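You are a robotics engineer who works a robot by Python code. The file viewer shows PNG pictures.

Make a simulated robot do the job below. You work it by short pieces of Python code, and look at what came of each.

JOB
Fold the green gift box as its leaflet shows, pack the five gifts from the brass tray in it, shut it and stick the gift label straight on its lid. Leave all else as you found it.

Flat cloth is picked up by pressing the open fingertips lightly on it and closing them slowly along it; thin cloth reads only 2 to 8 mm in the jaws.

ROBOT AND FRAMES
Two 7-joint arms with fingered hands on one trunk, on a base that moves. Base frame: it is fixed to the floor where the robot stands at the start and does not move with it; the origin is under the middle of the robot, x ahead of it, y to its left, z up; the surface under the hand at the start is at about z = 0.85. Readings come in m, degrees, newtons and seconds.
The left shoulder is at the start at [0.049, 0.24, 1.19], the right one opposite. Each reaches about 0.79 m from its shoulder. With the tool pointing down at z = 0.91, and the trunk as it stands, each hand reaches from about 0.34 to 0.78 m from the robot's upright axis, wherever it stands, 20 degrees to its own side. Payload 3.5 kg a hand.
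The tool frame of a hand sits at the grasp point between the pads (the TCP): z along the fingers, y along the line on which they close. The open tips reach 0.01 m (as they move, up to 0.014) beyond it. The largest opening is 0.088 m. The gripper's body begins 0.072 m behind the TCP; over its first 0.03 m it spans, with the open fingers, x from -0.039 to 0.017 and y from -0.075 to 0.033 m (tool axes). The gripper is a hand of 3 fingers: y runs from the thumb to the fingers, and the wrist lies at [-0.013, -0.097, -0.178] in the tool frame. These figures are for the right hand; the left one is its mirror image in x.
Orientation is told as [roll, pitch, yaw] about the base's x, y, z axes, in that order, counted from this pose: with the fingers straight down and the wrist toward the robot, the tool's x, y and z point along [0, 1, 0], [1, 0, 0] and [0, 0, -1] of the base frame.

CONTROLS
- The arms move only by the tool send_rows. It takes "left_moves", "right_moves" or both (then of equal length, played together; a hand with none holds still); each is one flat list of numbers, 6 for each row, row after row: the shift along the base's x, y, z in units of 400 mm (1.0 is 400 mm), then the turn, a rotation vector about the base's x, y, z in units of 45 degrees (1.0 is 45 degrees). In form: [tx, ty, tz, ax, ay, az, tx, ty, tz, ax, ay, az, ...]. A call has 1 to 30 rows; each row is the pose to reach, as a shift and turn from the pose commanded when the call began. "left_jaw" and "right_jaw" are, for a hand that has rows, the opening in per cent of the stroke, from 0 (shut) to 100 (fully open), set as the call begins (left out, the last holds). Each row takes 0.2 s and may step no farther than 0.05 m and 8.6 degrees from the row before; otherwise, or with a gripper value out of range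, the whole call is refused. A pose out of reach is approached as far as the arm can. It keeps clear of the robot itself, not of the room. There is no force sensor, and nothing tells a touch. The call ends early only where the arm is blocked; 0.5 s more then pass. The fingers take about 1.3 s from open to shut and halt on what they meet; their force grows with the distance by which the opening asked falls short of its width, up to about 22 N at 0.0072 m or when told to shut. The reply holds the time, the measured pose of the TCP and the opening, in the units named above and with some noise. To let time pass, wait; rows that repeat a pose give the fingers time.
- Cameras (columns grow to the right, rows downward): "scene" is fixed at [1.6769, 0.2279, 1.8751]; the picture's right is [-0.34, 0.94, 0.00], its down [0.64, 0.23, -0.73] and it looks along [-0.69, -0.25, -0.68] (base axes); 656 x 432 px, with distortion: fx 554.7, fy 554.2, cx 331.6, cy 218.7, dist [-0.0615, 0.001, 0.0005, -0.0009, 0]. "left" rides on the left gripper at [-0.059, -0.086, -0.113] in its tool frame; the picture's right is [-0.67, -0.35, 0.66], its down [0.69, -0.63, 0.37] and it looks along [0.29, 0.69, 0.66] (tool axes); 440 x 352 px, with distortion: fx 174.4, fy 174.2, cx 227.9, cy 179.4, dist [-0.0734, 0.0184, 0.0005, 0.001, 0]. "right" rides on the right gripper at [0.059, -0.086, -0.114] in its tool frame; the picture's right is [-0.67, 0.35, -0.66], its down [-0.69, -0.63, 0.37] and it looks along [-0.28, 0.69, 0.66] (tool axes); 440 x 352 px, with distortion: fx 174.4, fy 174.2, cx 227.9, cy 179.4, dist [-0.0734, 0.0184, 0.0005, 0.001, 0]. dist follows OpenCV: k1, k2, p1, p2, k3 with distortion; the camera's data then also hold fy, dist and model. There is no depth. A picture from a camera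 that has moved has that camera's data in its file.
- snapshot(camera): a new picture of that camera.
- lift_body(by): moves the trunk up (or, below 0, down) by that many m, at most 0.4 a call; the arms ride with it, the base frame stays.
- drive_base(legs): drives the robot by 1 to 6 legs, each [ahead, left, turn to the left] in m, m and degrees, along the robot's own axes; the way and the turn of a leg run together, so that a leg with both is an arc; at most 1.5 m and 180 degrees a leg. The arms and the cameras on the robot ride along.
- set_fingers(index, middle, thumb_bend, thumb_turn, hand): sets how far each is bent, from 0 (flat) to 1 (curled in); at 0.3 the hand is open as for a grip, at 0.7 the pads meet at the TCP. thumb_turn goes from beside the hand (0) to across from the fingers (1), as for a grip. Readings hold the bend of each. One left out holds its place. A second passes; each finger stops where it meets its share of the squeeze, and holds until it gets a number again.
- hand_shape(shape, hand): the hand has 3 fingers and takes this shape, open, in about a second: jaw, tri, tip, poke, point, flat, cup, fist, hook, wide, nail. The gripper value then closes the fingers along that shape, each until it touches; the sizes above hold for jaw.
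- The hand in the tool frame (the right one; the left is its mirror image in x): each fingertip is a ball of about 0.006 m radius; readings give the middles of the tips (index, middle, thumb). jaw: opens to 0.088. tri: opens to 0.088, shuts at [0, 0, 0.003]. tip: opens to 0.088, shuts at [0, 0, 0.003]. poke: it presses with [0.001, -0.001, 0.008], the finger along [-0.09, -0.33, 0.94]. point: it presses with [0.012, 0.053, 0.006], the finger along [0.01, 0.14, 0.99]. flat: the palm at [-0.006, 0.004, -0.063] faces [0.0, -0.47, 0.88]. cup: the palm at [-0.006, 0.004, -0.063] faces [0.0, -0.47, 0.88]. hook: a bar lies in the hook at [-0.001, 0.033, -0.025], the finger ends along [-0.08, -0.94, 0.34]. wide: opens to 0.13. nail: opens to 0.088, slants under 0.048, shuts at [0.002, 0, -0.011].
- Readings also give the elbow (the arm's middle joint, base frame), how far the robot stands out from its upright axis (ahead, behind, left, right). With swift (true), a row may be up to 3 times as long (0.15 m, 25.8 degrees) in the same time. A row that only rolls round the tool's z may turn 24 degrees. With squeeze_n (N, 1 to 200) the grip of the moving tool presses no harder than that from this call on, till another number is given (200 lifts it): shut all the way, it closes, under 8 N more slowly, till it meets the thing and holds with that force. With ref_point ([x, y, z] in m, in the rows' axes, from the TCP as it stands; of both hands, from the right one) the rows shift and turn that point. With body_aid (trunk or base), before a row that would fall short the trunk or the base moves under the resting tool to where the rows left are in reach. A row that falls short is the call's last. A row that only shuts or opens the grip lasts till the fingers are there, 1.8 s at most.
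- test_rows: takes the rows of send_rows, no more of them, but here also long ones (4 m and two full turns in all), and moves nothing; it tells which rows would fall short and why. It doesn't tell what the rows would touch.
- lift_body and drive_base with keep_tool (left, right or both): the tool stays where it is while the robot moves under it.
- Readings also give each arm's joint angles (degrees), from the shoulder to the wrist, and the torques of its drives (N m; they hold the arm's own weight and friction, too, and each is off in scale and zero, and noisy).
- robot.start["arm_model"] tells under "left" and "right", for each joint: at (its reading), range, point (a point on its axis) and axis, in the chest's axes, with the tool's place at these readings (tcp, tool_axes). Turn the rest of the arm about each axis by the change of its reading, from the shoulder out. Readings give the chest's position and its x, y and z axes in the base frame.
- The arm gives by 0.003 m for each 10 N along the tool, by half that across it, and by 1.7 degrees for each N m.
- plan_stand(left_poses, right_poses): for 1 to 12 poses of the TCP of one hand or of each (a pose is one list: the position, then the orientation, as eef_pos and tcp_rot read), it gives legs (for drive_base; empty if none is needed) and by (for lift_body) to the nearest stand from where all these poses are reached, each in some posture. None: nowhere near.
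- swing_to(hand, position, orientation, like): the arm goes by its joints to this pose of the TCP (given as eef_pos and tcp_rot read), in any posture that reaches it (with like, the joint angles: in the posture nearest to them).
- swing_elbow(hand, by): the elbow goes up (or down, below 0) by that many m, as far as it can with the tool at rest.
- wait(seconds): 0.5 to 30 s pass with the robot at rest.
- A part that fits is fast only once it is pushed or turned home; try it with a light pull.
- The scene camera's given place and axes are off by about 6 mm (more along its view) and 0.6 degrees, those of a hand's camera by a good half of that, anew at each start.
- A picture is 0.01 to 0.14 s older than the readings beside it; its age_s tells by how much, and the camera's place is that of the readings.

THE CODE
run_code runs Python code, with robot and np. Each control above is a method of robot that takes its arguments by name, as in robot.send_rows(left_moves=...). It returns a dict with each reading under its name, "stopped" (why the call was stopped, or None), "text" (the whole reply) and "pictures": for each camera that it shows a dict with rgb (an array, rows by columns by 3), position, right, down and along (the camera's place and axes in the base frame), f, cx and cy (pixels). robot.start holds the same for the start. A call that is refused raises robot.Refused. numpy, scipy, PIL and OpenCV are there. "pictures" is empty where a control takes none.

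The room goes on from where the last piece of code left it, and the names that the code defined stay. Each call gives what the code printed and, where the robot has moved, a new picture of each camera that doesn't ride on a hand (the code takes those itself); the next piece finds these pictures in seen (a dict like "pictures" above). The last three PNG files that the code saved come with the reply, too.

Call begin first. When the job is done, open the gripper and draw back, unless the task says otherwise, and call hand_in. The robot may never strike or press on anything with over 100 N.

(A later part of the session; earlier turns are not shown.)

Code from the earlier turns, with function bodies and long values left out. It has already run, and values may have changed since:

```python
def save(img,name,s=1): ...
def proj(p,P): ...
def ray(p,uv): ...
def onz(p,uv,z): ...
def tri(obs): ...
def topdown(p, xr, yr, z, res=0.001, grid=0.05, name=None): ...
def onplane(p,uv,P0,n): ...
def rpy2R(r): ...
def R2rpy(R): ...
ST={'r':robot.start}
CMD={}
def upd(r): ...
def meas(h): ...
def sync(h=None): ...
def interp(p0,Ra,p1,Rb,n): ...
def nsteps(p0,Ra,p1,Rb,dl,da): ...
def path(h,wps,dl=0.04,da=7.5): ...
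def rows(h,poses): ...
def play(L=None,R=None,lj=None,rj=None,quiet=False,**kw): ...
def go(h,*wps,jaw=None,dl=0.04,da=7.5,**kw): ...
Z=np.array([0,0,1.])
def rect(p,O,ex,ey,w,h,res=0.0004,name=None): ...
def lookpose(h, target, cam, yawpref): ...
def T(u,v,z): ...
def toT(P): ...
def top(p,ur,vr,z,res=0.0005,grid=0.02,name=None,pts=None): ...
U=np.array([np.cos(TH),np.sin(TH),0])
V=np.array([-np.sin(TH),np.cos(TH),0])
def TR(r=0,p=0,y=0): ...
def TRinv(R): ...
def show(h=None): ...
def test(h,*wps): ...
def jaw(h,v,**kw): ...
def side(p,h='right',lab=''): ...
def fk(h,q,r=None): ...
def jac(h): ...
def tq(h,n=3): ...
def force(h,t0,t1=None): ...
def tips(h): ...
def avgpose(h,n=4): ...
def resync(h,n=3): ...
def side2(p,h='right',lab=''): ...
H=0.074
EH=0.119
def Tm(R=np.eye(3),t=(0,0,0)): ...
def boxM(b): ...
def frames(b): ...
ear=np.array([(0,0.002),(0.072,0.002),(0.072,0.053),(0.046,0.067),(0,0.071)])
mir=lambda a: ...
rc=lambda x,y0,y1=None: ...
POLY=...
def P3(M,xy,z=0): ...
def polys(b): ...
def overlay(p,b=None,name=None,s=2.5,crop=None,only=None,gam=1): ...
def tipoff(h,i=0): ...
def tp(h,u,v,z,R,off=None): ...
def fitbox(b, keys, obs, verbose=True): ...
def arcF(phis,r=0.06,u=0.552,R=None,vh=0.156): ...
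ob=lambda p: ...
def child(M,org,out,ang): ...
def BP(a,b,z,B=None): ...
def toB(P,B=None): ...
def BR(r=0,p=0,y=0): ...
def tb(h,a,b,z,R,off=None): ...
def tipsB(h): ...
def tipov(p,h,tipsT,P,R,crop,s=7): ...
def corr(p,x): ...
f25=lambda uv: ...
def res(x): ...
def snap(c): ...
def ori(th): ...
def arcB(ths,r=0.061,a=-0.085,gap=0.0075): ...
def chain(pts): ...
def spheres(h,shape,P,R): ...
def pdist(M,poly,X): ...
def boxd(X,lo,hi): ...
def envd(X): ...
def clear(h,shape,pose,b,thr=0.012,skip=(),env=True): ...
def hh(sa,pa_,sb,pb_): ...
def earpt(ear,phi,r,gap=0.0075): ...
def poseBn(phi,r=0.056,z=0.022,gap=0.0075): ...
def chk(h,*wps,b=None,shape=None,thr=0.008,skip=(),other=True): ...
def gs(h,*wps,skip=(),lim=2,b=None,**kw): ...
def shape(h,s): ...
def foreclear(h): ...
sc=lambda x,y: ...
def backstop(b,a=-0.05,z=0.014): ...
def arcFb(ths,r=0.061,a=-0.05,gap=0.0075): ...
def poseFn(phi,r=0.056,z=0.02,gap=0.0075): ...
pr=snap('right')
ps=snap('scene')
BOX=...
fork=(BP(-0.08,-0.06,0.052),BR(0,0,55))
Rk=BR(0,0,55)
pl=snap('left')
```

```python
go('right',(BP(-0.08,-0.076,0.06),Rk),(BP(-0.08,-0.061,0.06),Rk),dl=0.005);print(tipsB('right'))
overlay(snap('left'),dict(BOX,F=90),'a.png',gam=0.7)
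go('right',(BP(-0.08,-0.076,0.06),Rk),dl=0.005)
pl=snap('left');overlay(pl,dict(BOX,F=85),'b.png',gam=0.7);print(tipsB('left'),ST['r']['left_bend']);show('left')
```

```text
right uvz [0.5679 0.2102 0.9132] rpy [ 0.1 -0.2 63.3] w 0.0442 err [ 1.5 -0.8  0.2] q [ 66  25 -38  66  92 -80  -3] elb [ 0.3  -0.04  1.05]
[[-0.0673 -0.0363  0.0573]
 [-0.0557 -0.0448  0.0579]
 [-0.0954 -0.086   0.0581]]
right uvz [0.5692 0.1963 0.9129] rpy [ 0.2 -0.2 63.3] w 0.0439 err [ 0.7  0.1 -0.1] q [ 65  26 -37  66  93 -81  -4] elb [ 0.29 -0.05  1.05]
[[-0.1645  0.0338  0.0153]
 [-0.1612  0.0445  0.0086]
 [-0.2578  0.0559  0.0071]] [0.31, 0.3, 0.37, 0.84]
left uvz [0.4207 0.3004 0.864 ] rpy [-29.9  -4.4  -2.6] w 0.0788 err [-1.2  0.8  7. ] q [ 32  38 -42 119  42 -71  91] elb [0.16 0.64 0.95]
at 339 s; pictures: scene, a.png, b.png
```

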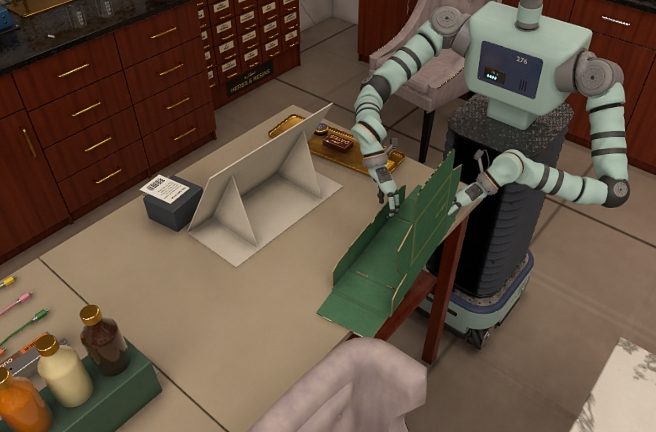

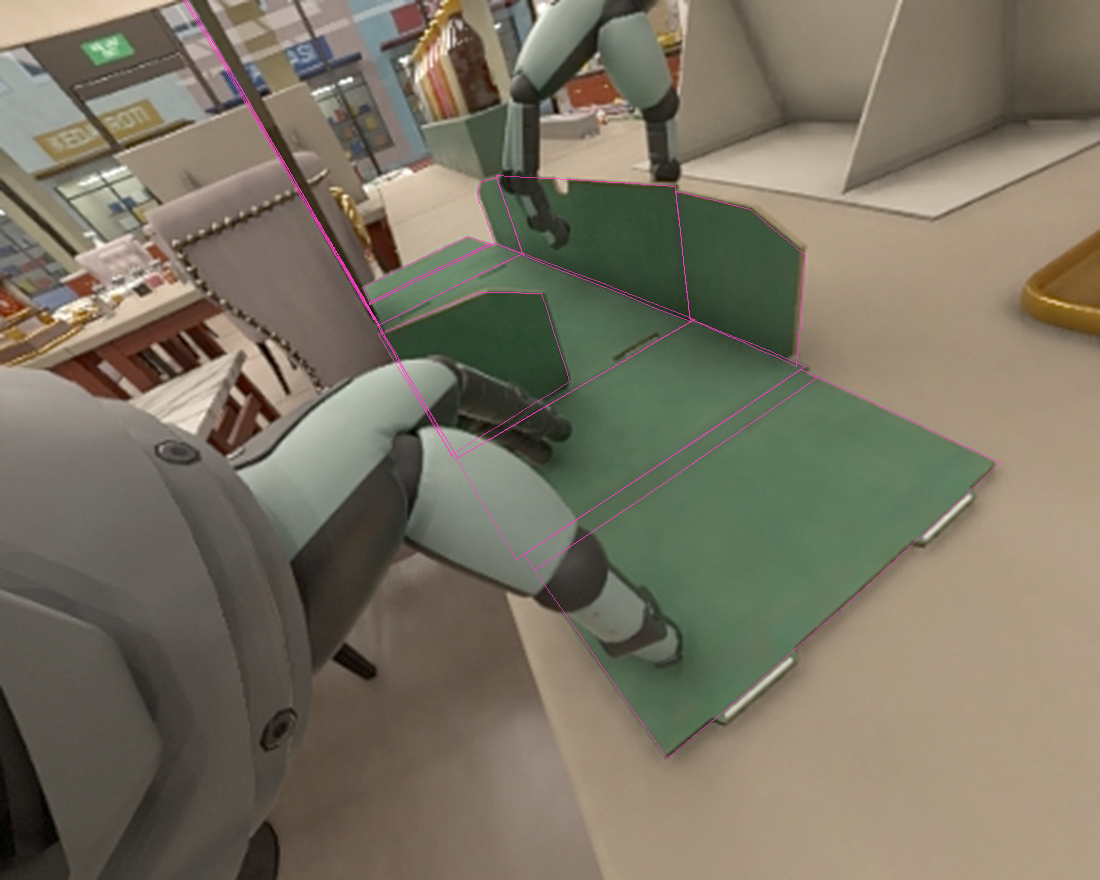

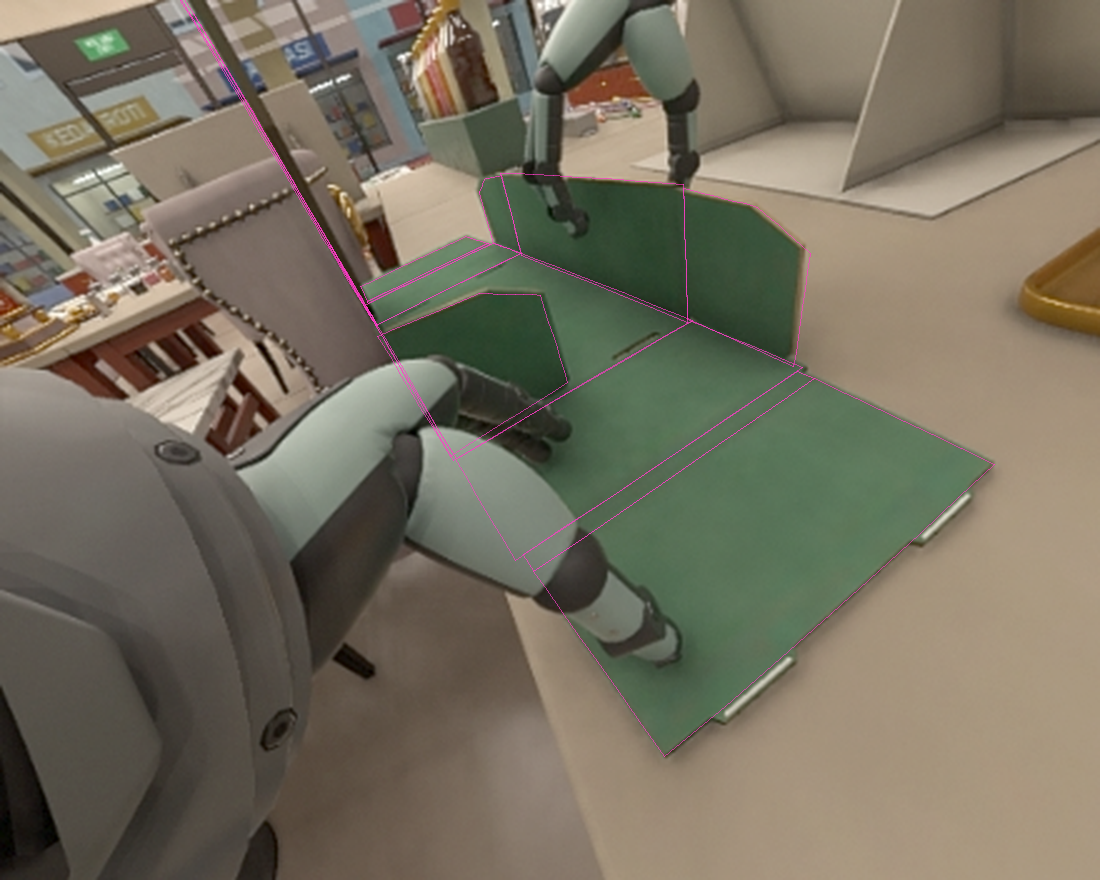

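```python
BOX.update(F=88,Fn=0)
go('right',(BP(-0.08,-0.076,0.11),Rk),(BP(-0.17,-0.13,0.12),BR(0,0,35)),quiet=True)
shape('right','point')
def poseFn(phi,r=0.058,z=0.017,gap=0.0075):
    a,b=earpt('Fn',phi,r,gap)
    return tb('right',a,b,z,BR(0,-10,np.interp(phi,[0,60,135],[35,25,7])))
for phi in [90,110,130]:print(phi,hh('jaw',CMD['left'],'point',poseFn(phi)))
gs('right',tb('right',-0.177,-0.11,0.06,BR(0,-10,35)),poseFn(0,gap=0.02),dl=0.02)
tr0=resync('right')
test('right',*[poseFn(x) for x in range(0,140,10)])
go('right',*[poseFn(x) for x in range(0,31,5)],dl=0.005);print(tipsB('right')[0])
overlay(snap('left'),dict(BOX,Fn=28),'a.png',gam=0.7);
```

```text
90 (np.float64(0.053), 'cam', 'cam')
110 (np.float64(0.042), 'cam', 'cam')
130 (np.float64(0.043), 'cam', 'cam')
right uvz [0.4473 0.1151 0.8613] rpy [  0.1 -10.   43.4] w 0.0 err [ 1.6 -0.7  0. ] q [ 31  44 -32 112  66 -66  24] elb [ 0.16 -0.18  0.97]
resync right [ 1.6 -0.9  0.1]
every row is in reach
right uvz [0.4393 0.1618 0.8626] rpy [  0.2 -10.1  38.1] w 0.0806 err [-0.6  0.5  1.3] q [ 32  36 -35 115  54 -74  38] elb [ 0.17 -0.14  0.95]
[-0.174  -0.0553  0.0199]
at 356 s; pictures: scene, a.png
```

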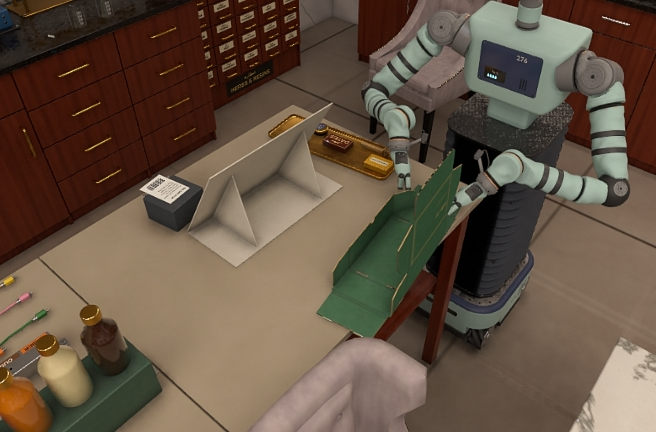

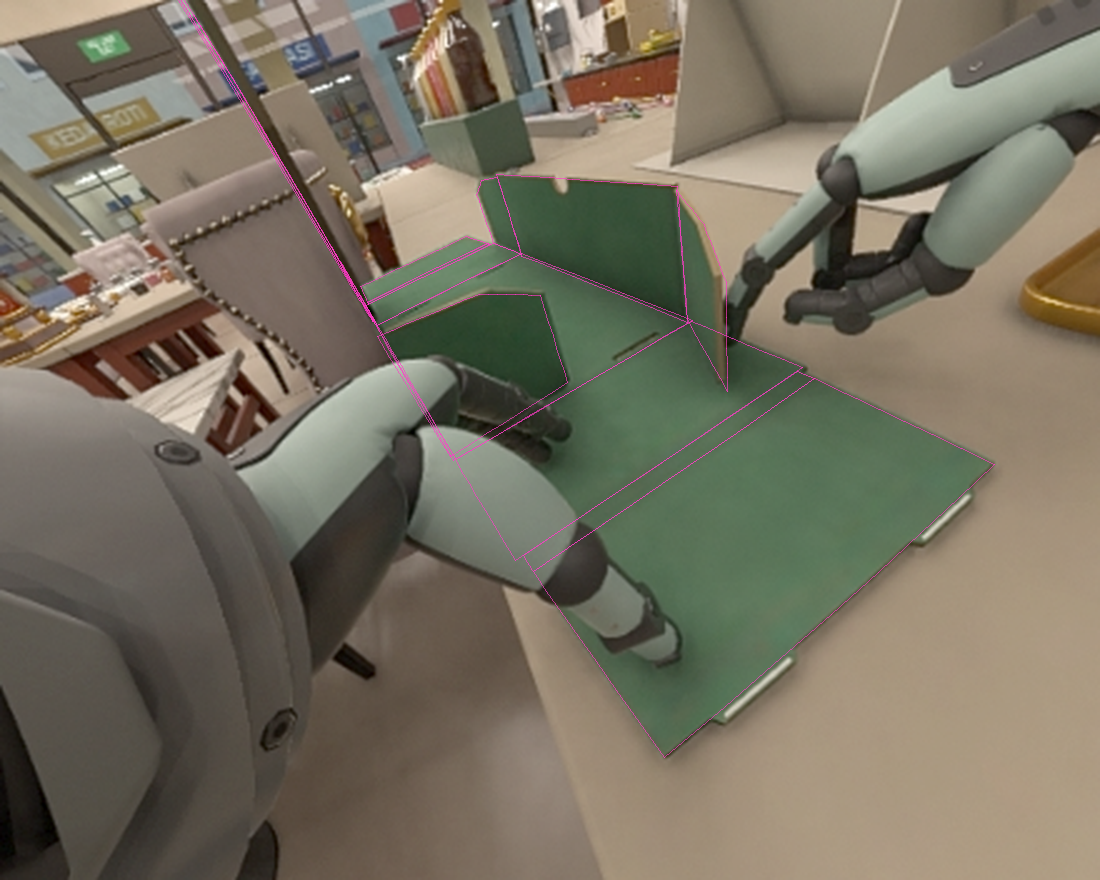

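```python
go('right',*[poseFn(x) for x in range(35,131,5)],dl=0.006);print(tipsB('right')[0])
overlay(snap('left'),dict(BOX,Fn=128),'a.png',gam=0.7)
go('right',*[poseFn(x) for x in range(120,59,-10)],dl=0.01)
pl=snap('left');overlay(pl,dict(BOX,Fn=90),'b.png',gam=0.7);
```

```text
right uvz [0.5066 0.2162 0.8625] rpy [ 0.4 -9.9 16.5] w 0.0806 err [-1.1  0.9  1.2] q [ 40  17 -35  99  35 -87  60] elb [ 0.21 -0.04  0.93]
[-0.0885 -0.0279  0.0183]
right uvz [0.4504 0.1905 0.8624] rpy [  0.3 -10.1  33.2] w 0.0002 err [-0.9 -0.1  1.1] q [ 34  29 -36 112  48 -80  45] elb [ 0.18 -0.1   0.94]
at 367 s; pictures: scene, a.png, b.png
```

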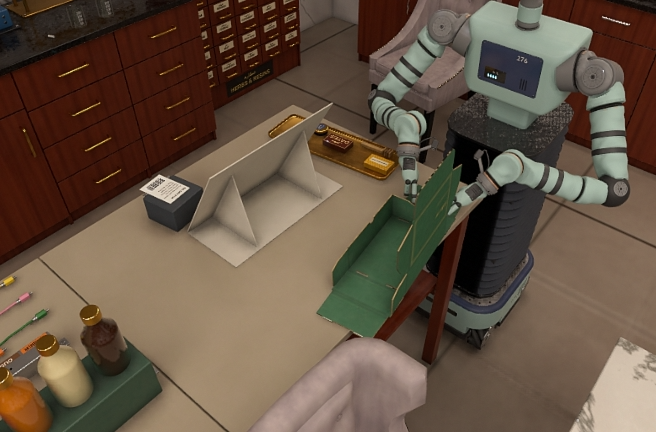

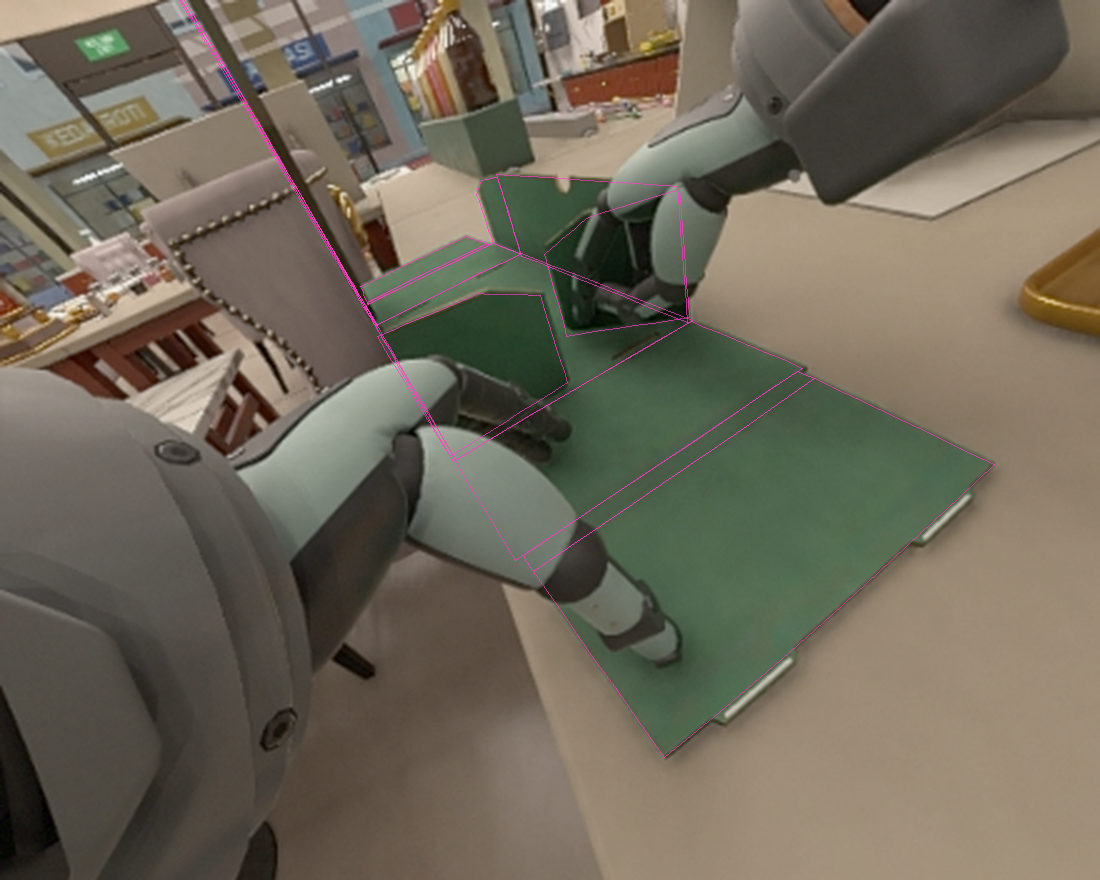

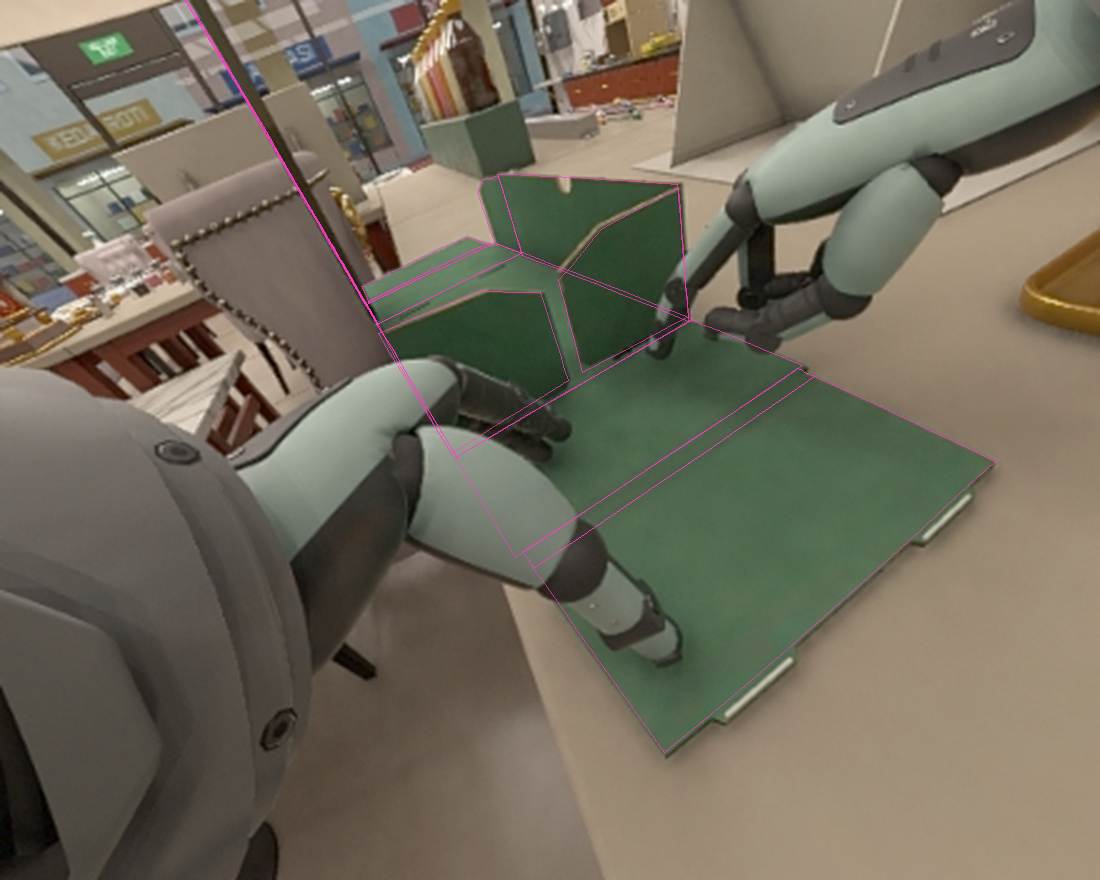

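```python
BOX.update(Fn=91,F=88.5,Bn=93)
gs('right',tb('right',-0.19,-0.07,0.06,BR(0,-10,25)),(T(0.40,0.08,1.0),TR(0,0,30)))
p0,R0_=CMD['left']
go('left',(p0+0.012*Z,None),dl=0.002,quiet=True)
go('left',(p0+0.09*Z-0.03*U,None),dl=0.02,quiet=True)
shape('left','jaw')
Rp=BR(5,-8,0);pin=(BP(-0.119,0.028,0.047),Rp)
print(clear('left','jaw',pin,BOX,0.02),clear('left','shut',pin,BOX,0.02))
gs('left',(BP(-0.20,0.02,0.11),Rp),(BP(-0.125,0.028,0.10),Rp));resync('left');print(foreclear('left'))
overlay(snap('left'),BOX,'a.png',gam=0.7);
```

```text
right uvz [0.399  0.0811 1.0009] rpy [ 0.4 -0.1 29.8] w 0.0002 err [-1.   1.1  0.9] q [  44   54  -23  130   92 -106   67] elb [ 0.2  -0.2   1.05]
[('wrist', 'Dn', 18)] [('wrist', 'Dn', 18), ('i', 'Fn', 20), ('i', 'Bn', -7), ('m', 'Bn', -7), ('t', 'Bn', -3)]
left uvz [0.5078 0.2908 0.9534] rpy [ 5.2 -7.8  8. ] w 0.0856 err [-1.5 -2.   0.4] q [  67   26  -54  100   65 -127  117] elb [0.3  0.54 1.05]
resync left [-1.1 -1.7  0. ]
{'Dn': 52}
at 379 s; pictures: scene, a.png
```

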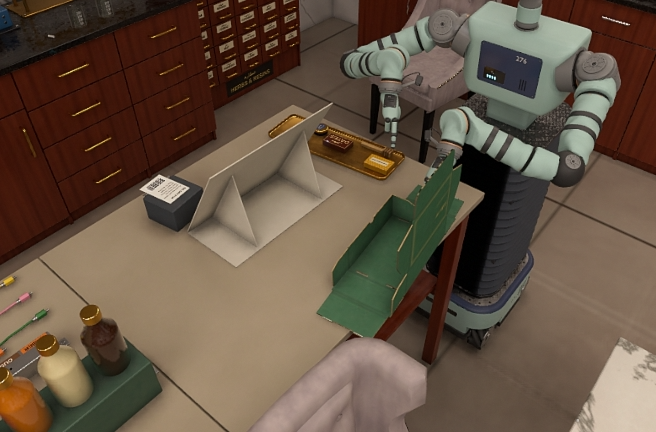

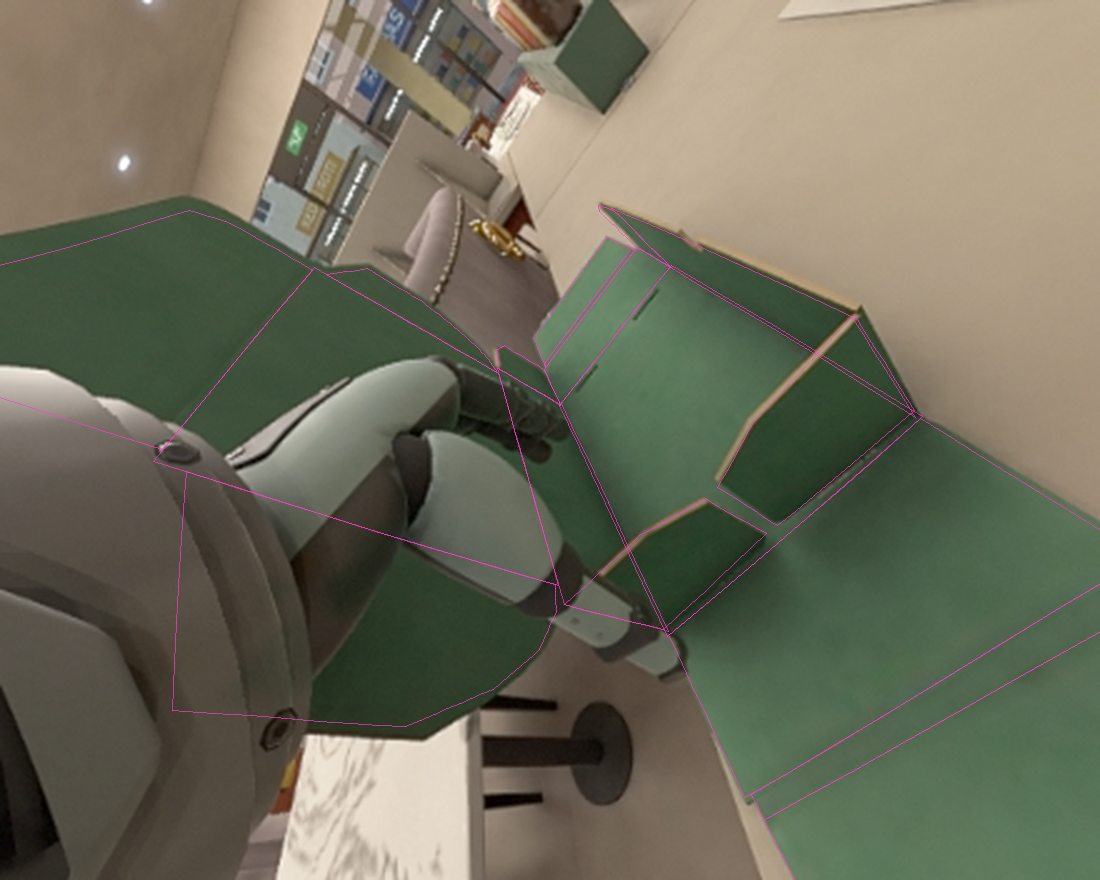

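```python
go('left',(BP(-0.1165,0.032,0.047),Rp),dl=0.02,quiet=True)
jaw('left',0,squeeze_n=12);upd(robot.wait(seconds=0.5));show('left');print(tipsB('left'))
def carry(h,b0,b1,n=20):
    p,R=CMD[h];M0=np.linalg.inv(boxM(b0));out=[]
    for i in range(1,n+1):
        b=dict(b0);b.update({k:b0[k]+(b1[k]-b0[k])*i/n for k in ('u','v','z','yaw')})
        D=boxM(b)@M0;out.append((D[:3,:3]@p+D[:3,3],D[:3,:3]@R))
    return out
B1=dict(BOX,u=0.465,v=0.25,yaw=0)
W=carry('left',BOX,B1);test('left',*W)
go('left',*W);BOX=B1
overlay(snap('left'),BOX,'a.png',gam=0.7);ps=snap('scene');overlay(ps,BOX,'c.png',s=4,crop=(260,70,560,340));
```

```text
left uvz [0.5169 0.3005 0.9002] rpy [ 5.  -7.8  7.9] w 0.0 err [-0.3  2.5  0.2] q [  64   27  -58   96   56 -115  113] elb [0.29 0.55 1.04]
[[-0.1148  0.0333  0.0441]
 [-0.114   0.0442  0.0466]
 [-0.125   0.035   0.0435]]
every row is in reach
left uvz [0.3481 0.2827 0.9011] rpy [ 5.  -8.   0.1] w 0.0 err [-0.4  0.7  1.1] q [  46   22  -60  129   68 -156  138] elb [0.23 0.54 0.96]
at 389 s; pictures: scene, a.png, c.png
```

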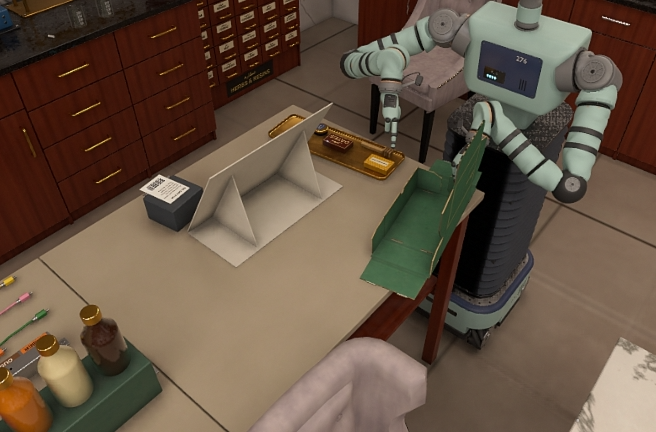

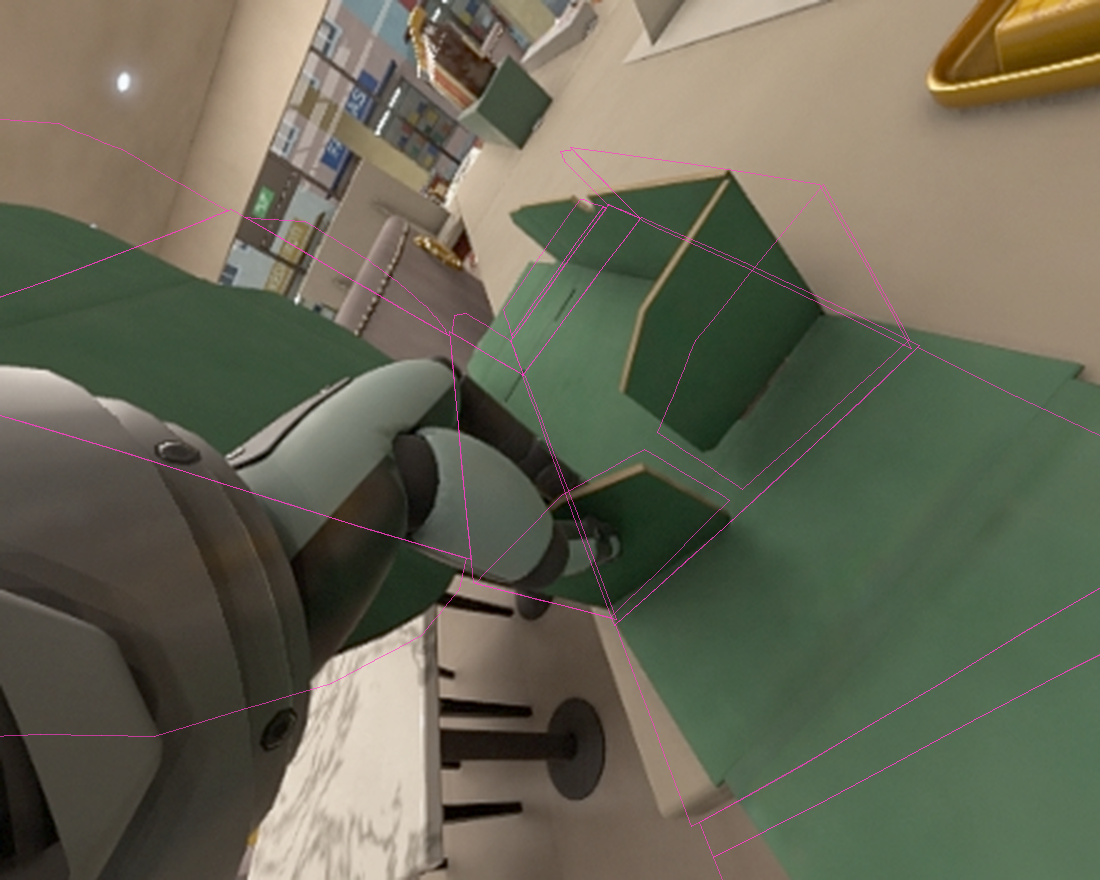

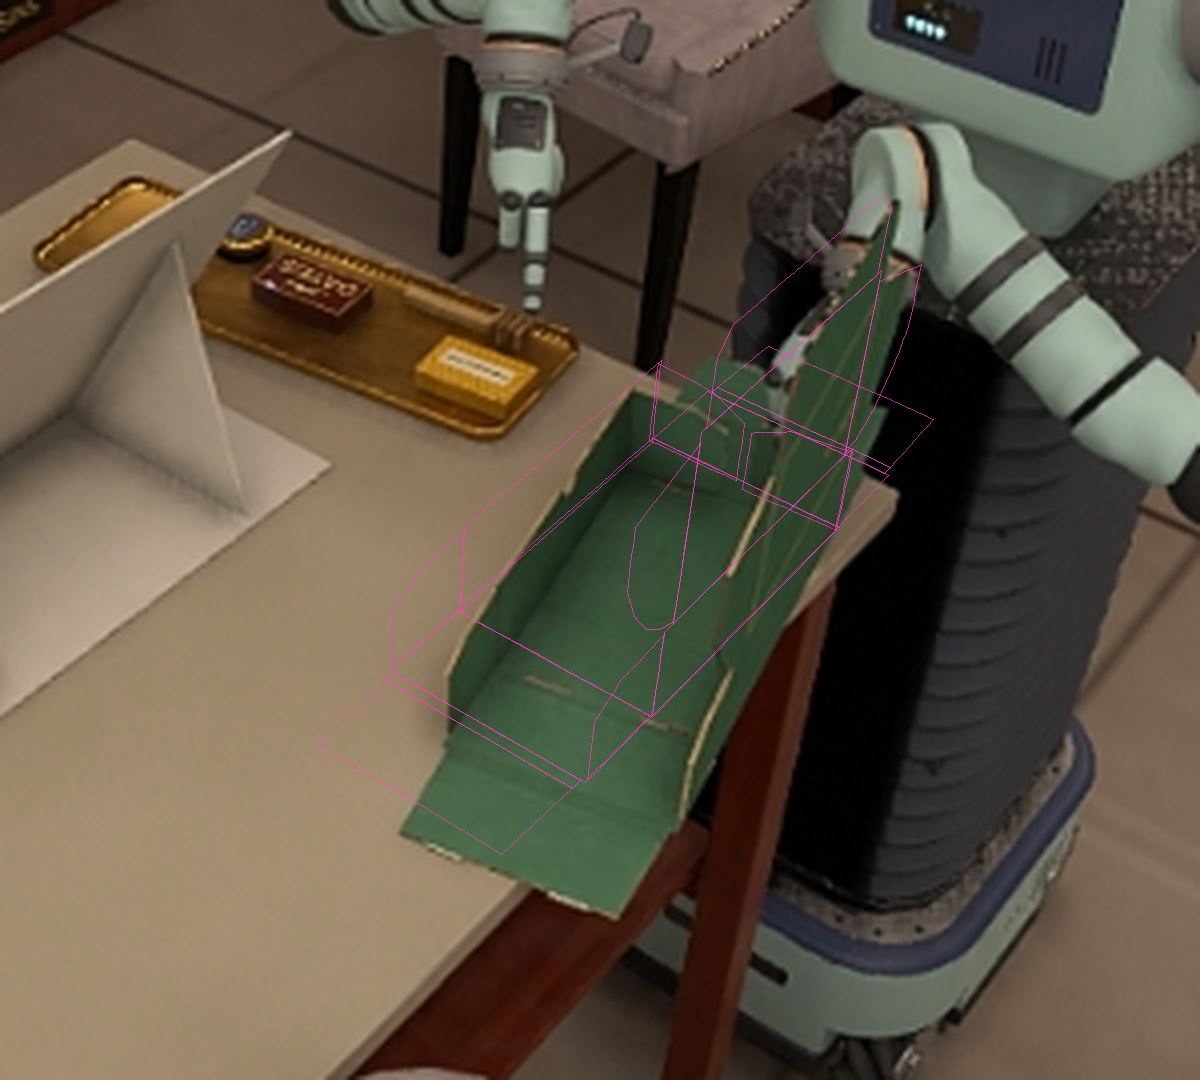

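```python
pl=snap('left')
sc2=lambda x,y:((x/4+260)*2.5,(y/4+70)*2.5)
BOX=fitbox(dict(BOX,yaw=12,v=0.28,Bn=78),['u','v','yaw','Bn','Fn','F'],[(pl,'N',(0.075,0.0775),(1081,364),2.5),(pl,'N',(0.075,-0.0775),(716,785),2.5),(pl,'F',(H,-EH),(727,173),2.5),(pl,'Fn',(0.075,0.054),(626,390),2.5),(pl,'Bn',(0.075,-0.054),(641,465),2.5),(pl,'X2',(0.072,-0.0715),(530,263),2.5),
 (ps,'X2',(0.072,-0.0715),sc2(399,832),2.5),(ps,'X2',(0.072,0.0715),sc2(620,917),2.5)])
shape('right','jaw');jaw('right',60)
Rk=BR(0,0,40)
gs('right',(BP(0.06,-0.075,0.12),Rk),(BP(0.06,-0.075,0.055),Rk),lim=-20);print(tipsB('right'),foreclear('right'))
overlay(snap('left'),BOX,'a.png',gam=0.7);
```

```text
{'u': np.float64(0.4831), 'v': np.float64(0.2769), 'yaw': np.float64(12.0048), 'Bn': np.float64(73.2255), 'Fn': np.float64(92.3803), 'F': np.float64(86.1156)} res [-1.5  1.9  0.7 -0.3  1.8  0.1 -1.1  1.3  3.5 -1.8 -0.7 -0.4  0.3  0.6 -0.2  0.8]
right uvz [0.5558 0.2164 0.909 ] rpy [ 0.1  0.  51.7] w 0.0523 err [-1.7  0.3  1. ] q [ 60  21 -31  75  77 -85  14] elb [ 0.28 -0.04  1.02]
[[ 0.0801 -0.0508  0.0528]
 [ 0.0885 -0.0609  0.053 ]
 [ 0.0331 -0.0953  0.0534]] {}
at 394 s; pictures: scene, a.png
```

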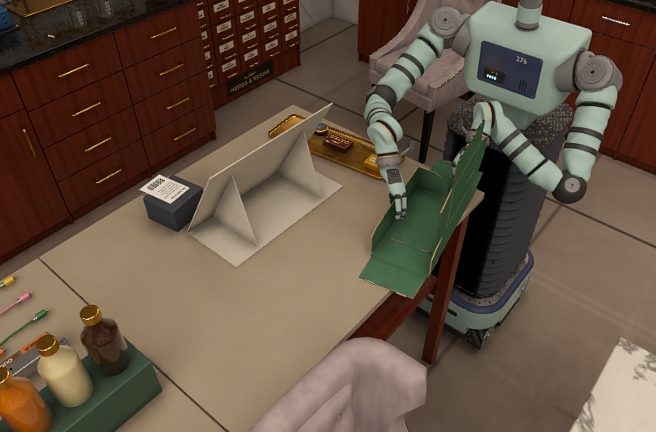

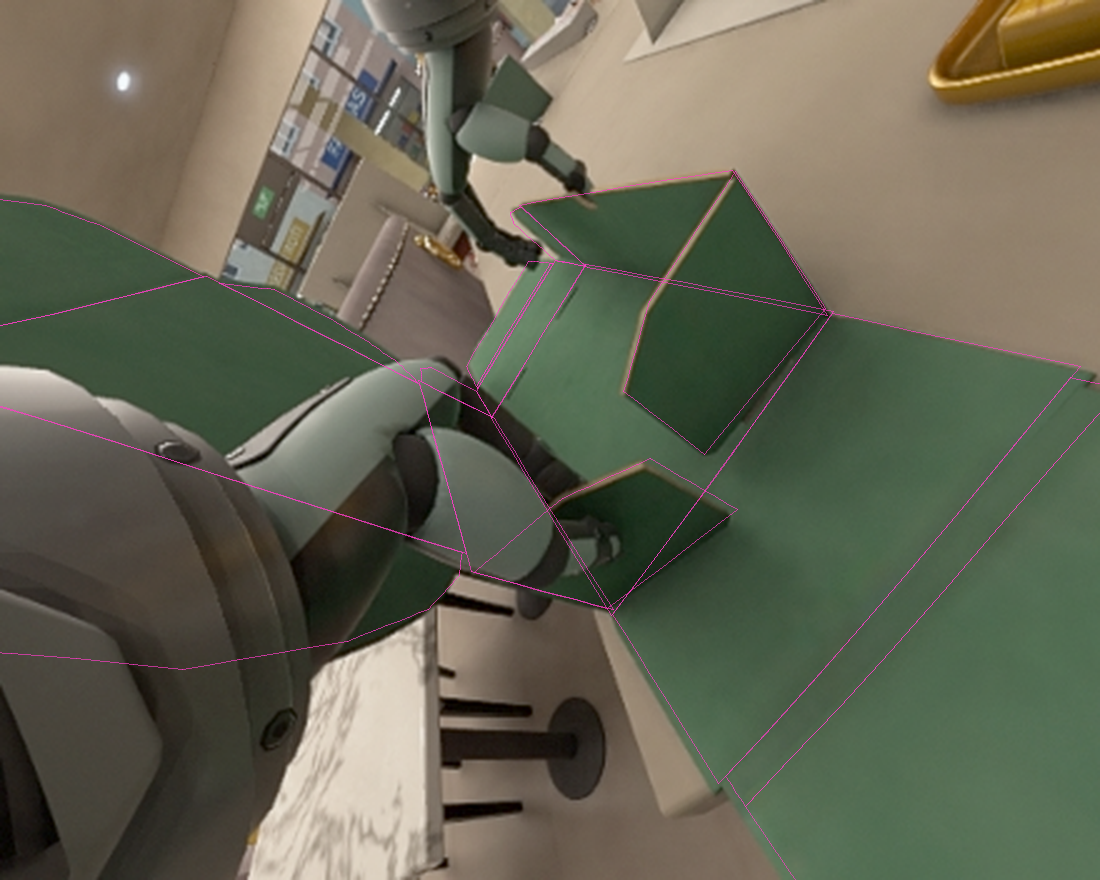

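```python
go('right',(BP(0.06,-0.075,0.04),Rk),(BP(0.045,-0.105,0.04),Rk),(BP(0.025,-0.135,0.04),Rk),dl=0.006)
pl=snap('left');ps=snap('scene');B1=dict(BOX,u=0.465,v=0.25,yaw=0,Bn=88)
overlay(pl,B1,'a.png',gam=0.7);overlay(ps,B1,'c.png',s=4,crop=(260,70,560,340));
```

```text
right uvz [0.5344 0.1497 0.8935] rpy [ 0.1 -0.1 51.7] w 0.0526 err [-1.3 -0.4  0.5] q [ 51  30 -29  85  81 -86  12] elb [ 0.25 -0.09  1.  ]
at 398 s; pictures: scene, a.png, c.png
```

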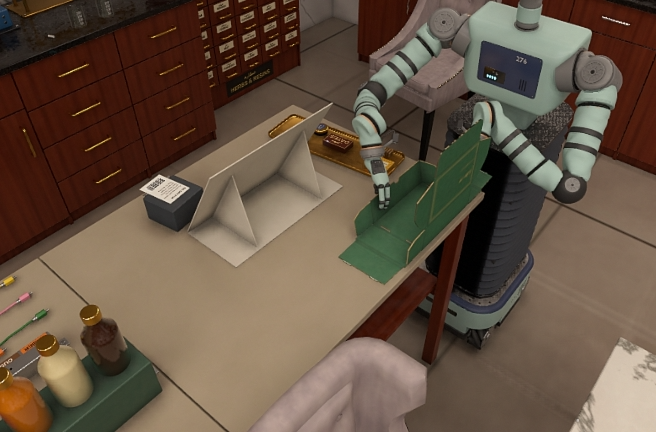

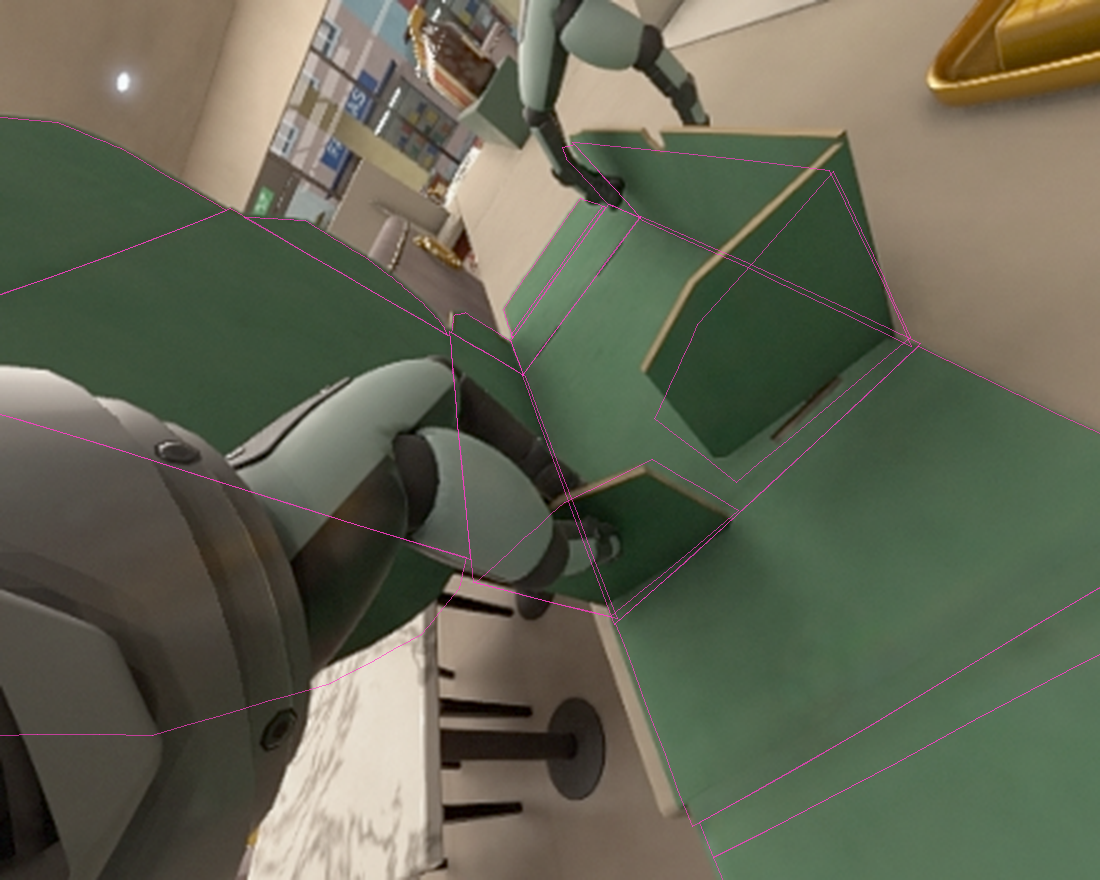

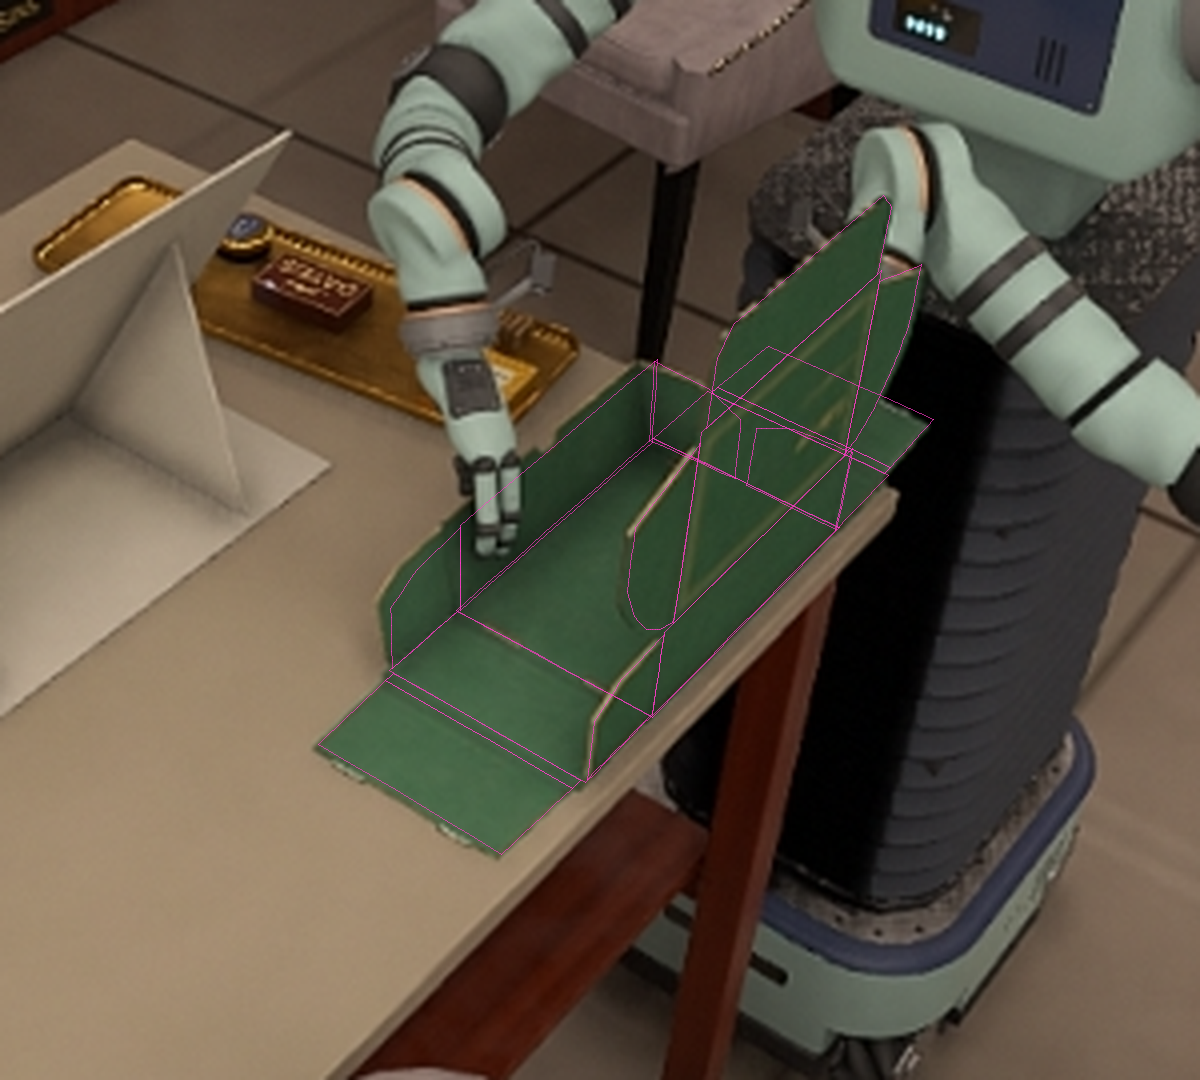

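```python
BOX=dict(B1,u=0.467,F=80)
print(tipsB('right'))
p0=CMD['right'][0];th=tipsB('right')[2]
go('right',(p0+0.015*Z+(-0.087-th[1]-0.003)*V,None),dl=0.004);print(tipsB('right'))
upd(robot.wait(seconds=3))
go('right',(CMD['right'][0]-0.012*V,None),(CMD['right'][0]-0.012*V+0.06*Z,None),dl=0.02,quiet=True)
BOX['F']=88
gs('right',(BP(0.03,-0.15,0.14),BR(0,0,40)))
jaw('left',100,squeeze_n=200)
hold=(BP(-0.04,-0.018,0.001),BR(0,0,-5))
print(clear('left','jaw',hold,BOX,0.02,skip=('table',)))
gs('left',(BP(-0.118,0.028,0.09),BR(5,-5,0)),(BP(-0.04,-0.018,0.09),hold[1]),(hold[0]+0.03*Z,hold[1]));print(foreclear('left'))
tl0=resync('left')
pl=snap('left');overlay(pl,BOX,'a.png',gam=0.7);overlay(snap('right'),BOX,'b.png',gam=0.7);
```

```text
[[ 0.0837 -0.0728  0.0374]
 [ 0.0956 -0.0813  0.0376]
 [ 0.0469 -0.1261  0.0378]]
right uvz [0.5347 0.187  0.9092] rpy [ 0.1  0.  51.7] w 0.0526 err [-1.   0.8  1.2] q [ 55  27 -31  84  80 -88  17] elb [ 0.27 -0.07  1.01]
[[ 0.0839 -0.0355  0.053 ]
 [ 0.0939 -0.0431  0.053 ]
 [ 0.0472 -0.0888  0.0536]]
right uvz [0.4953 0.0995 0.9931] rpy [ 0.1  0.1 39.8] w 0.0526 err [-1.7 -0.5  0.1] q [  53   44  -24  105   91 -100   40] elb [ 0.25 -0.15  1.04]
[('i', 'base', -7), ('m', 'base', -7), ('t', 'base', -6), ('t', 'Fn', 19)]
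STOPPED stopped in row 7 (left hand): the arm was blocked; the commanded pose is now the measured one
left uvz [0.4294 0.2295 0.9321] rpy [-0.1 -0.4 -5. ] w 0.0813 err [0. 0. 0.] q [  61   21  -52  109   69 -127  114] elb [0.28 0.52 1.02]
right uvz [0.4956 0.0991 0.9932] rpy [ 0.1  0.2 39.8] w 0.0526 err [0. 0. 0.] q [  53   44  -24  105   91 -100   40] elb [ 0.25 -0.15  1.04]
{'L': -9, 'Dn': -23, 'K': -5}
resync left [-2.   0.9  0.8]
at 419 s; pictures: scene, a.png, b.png
```

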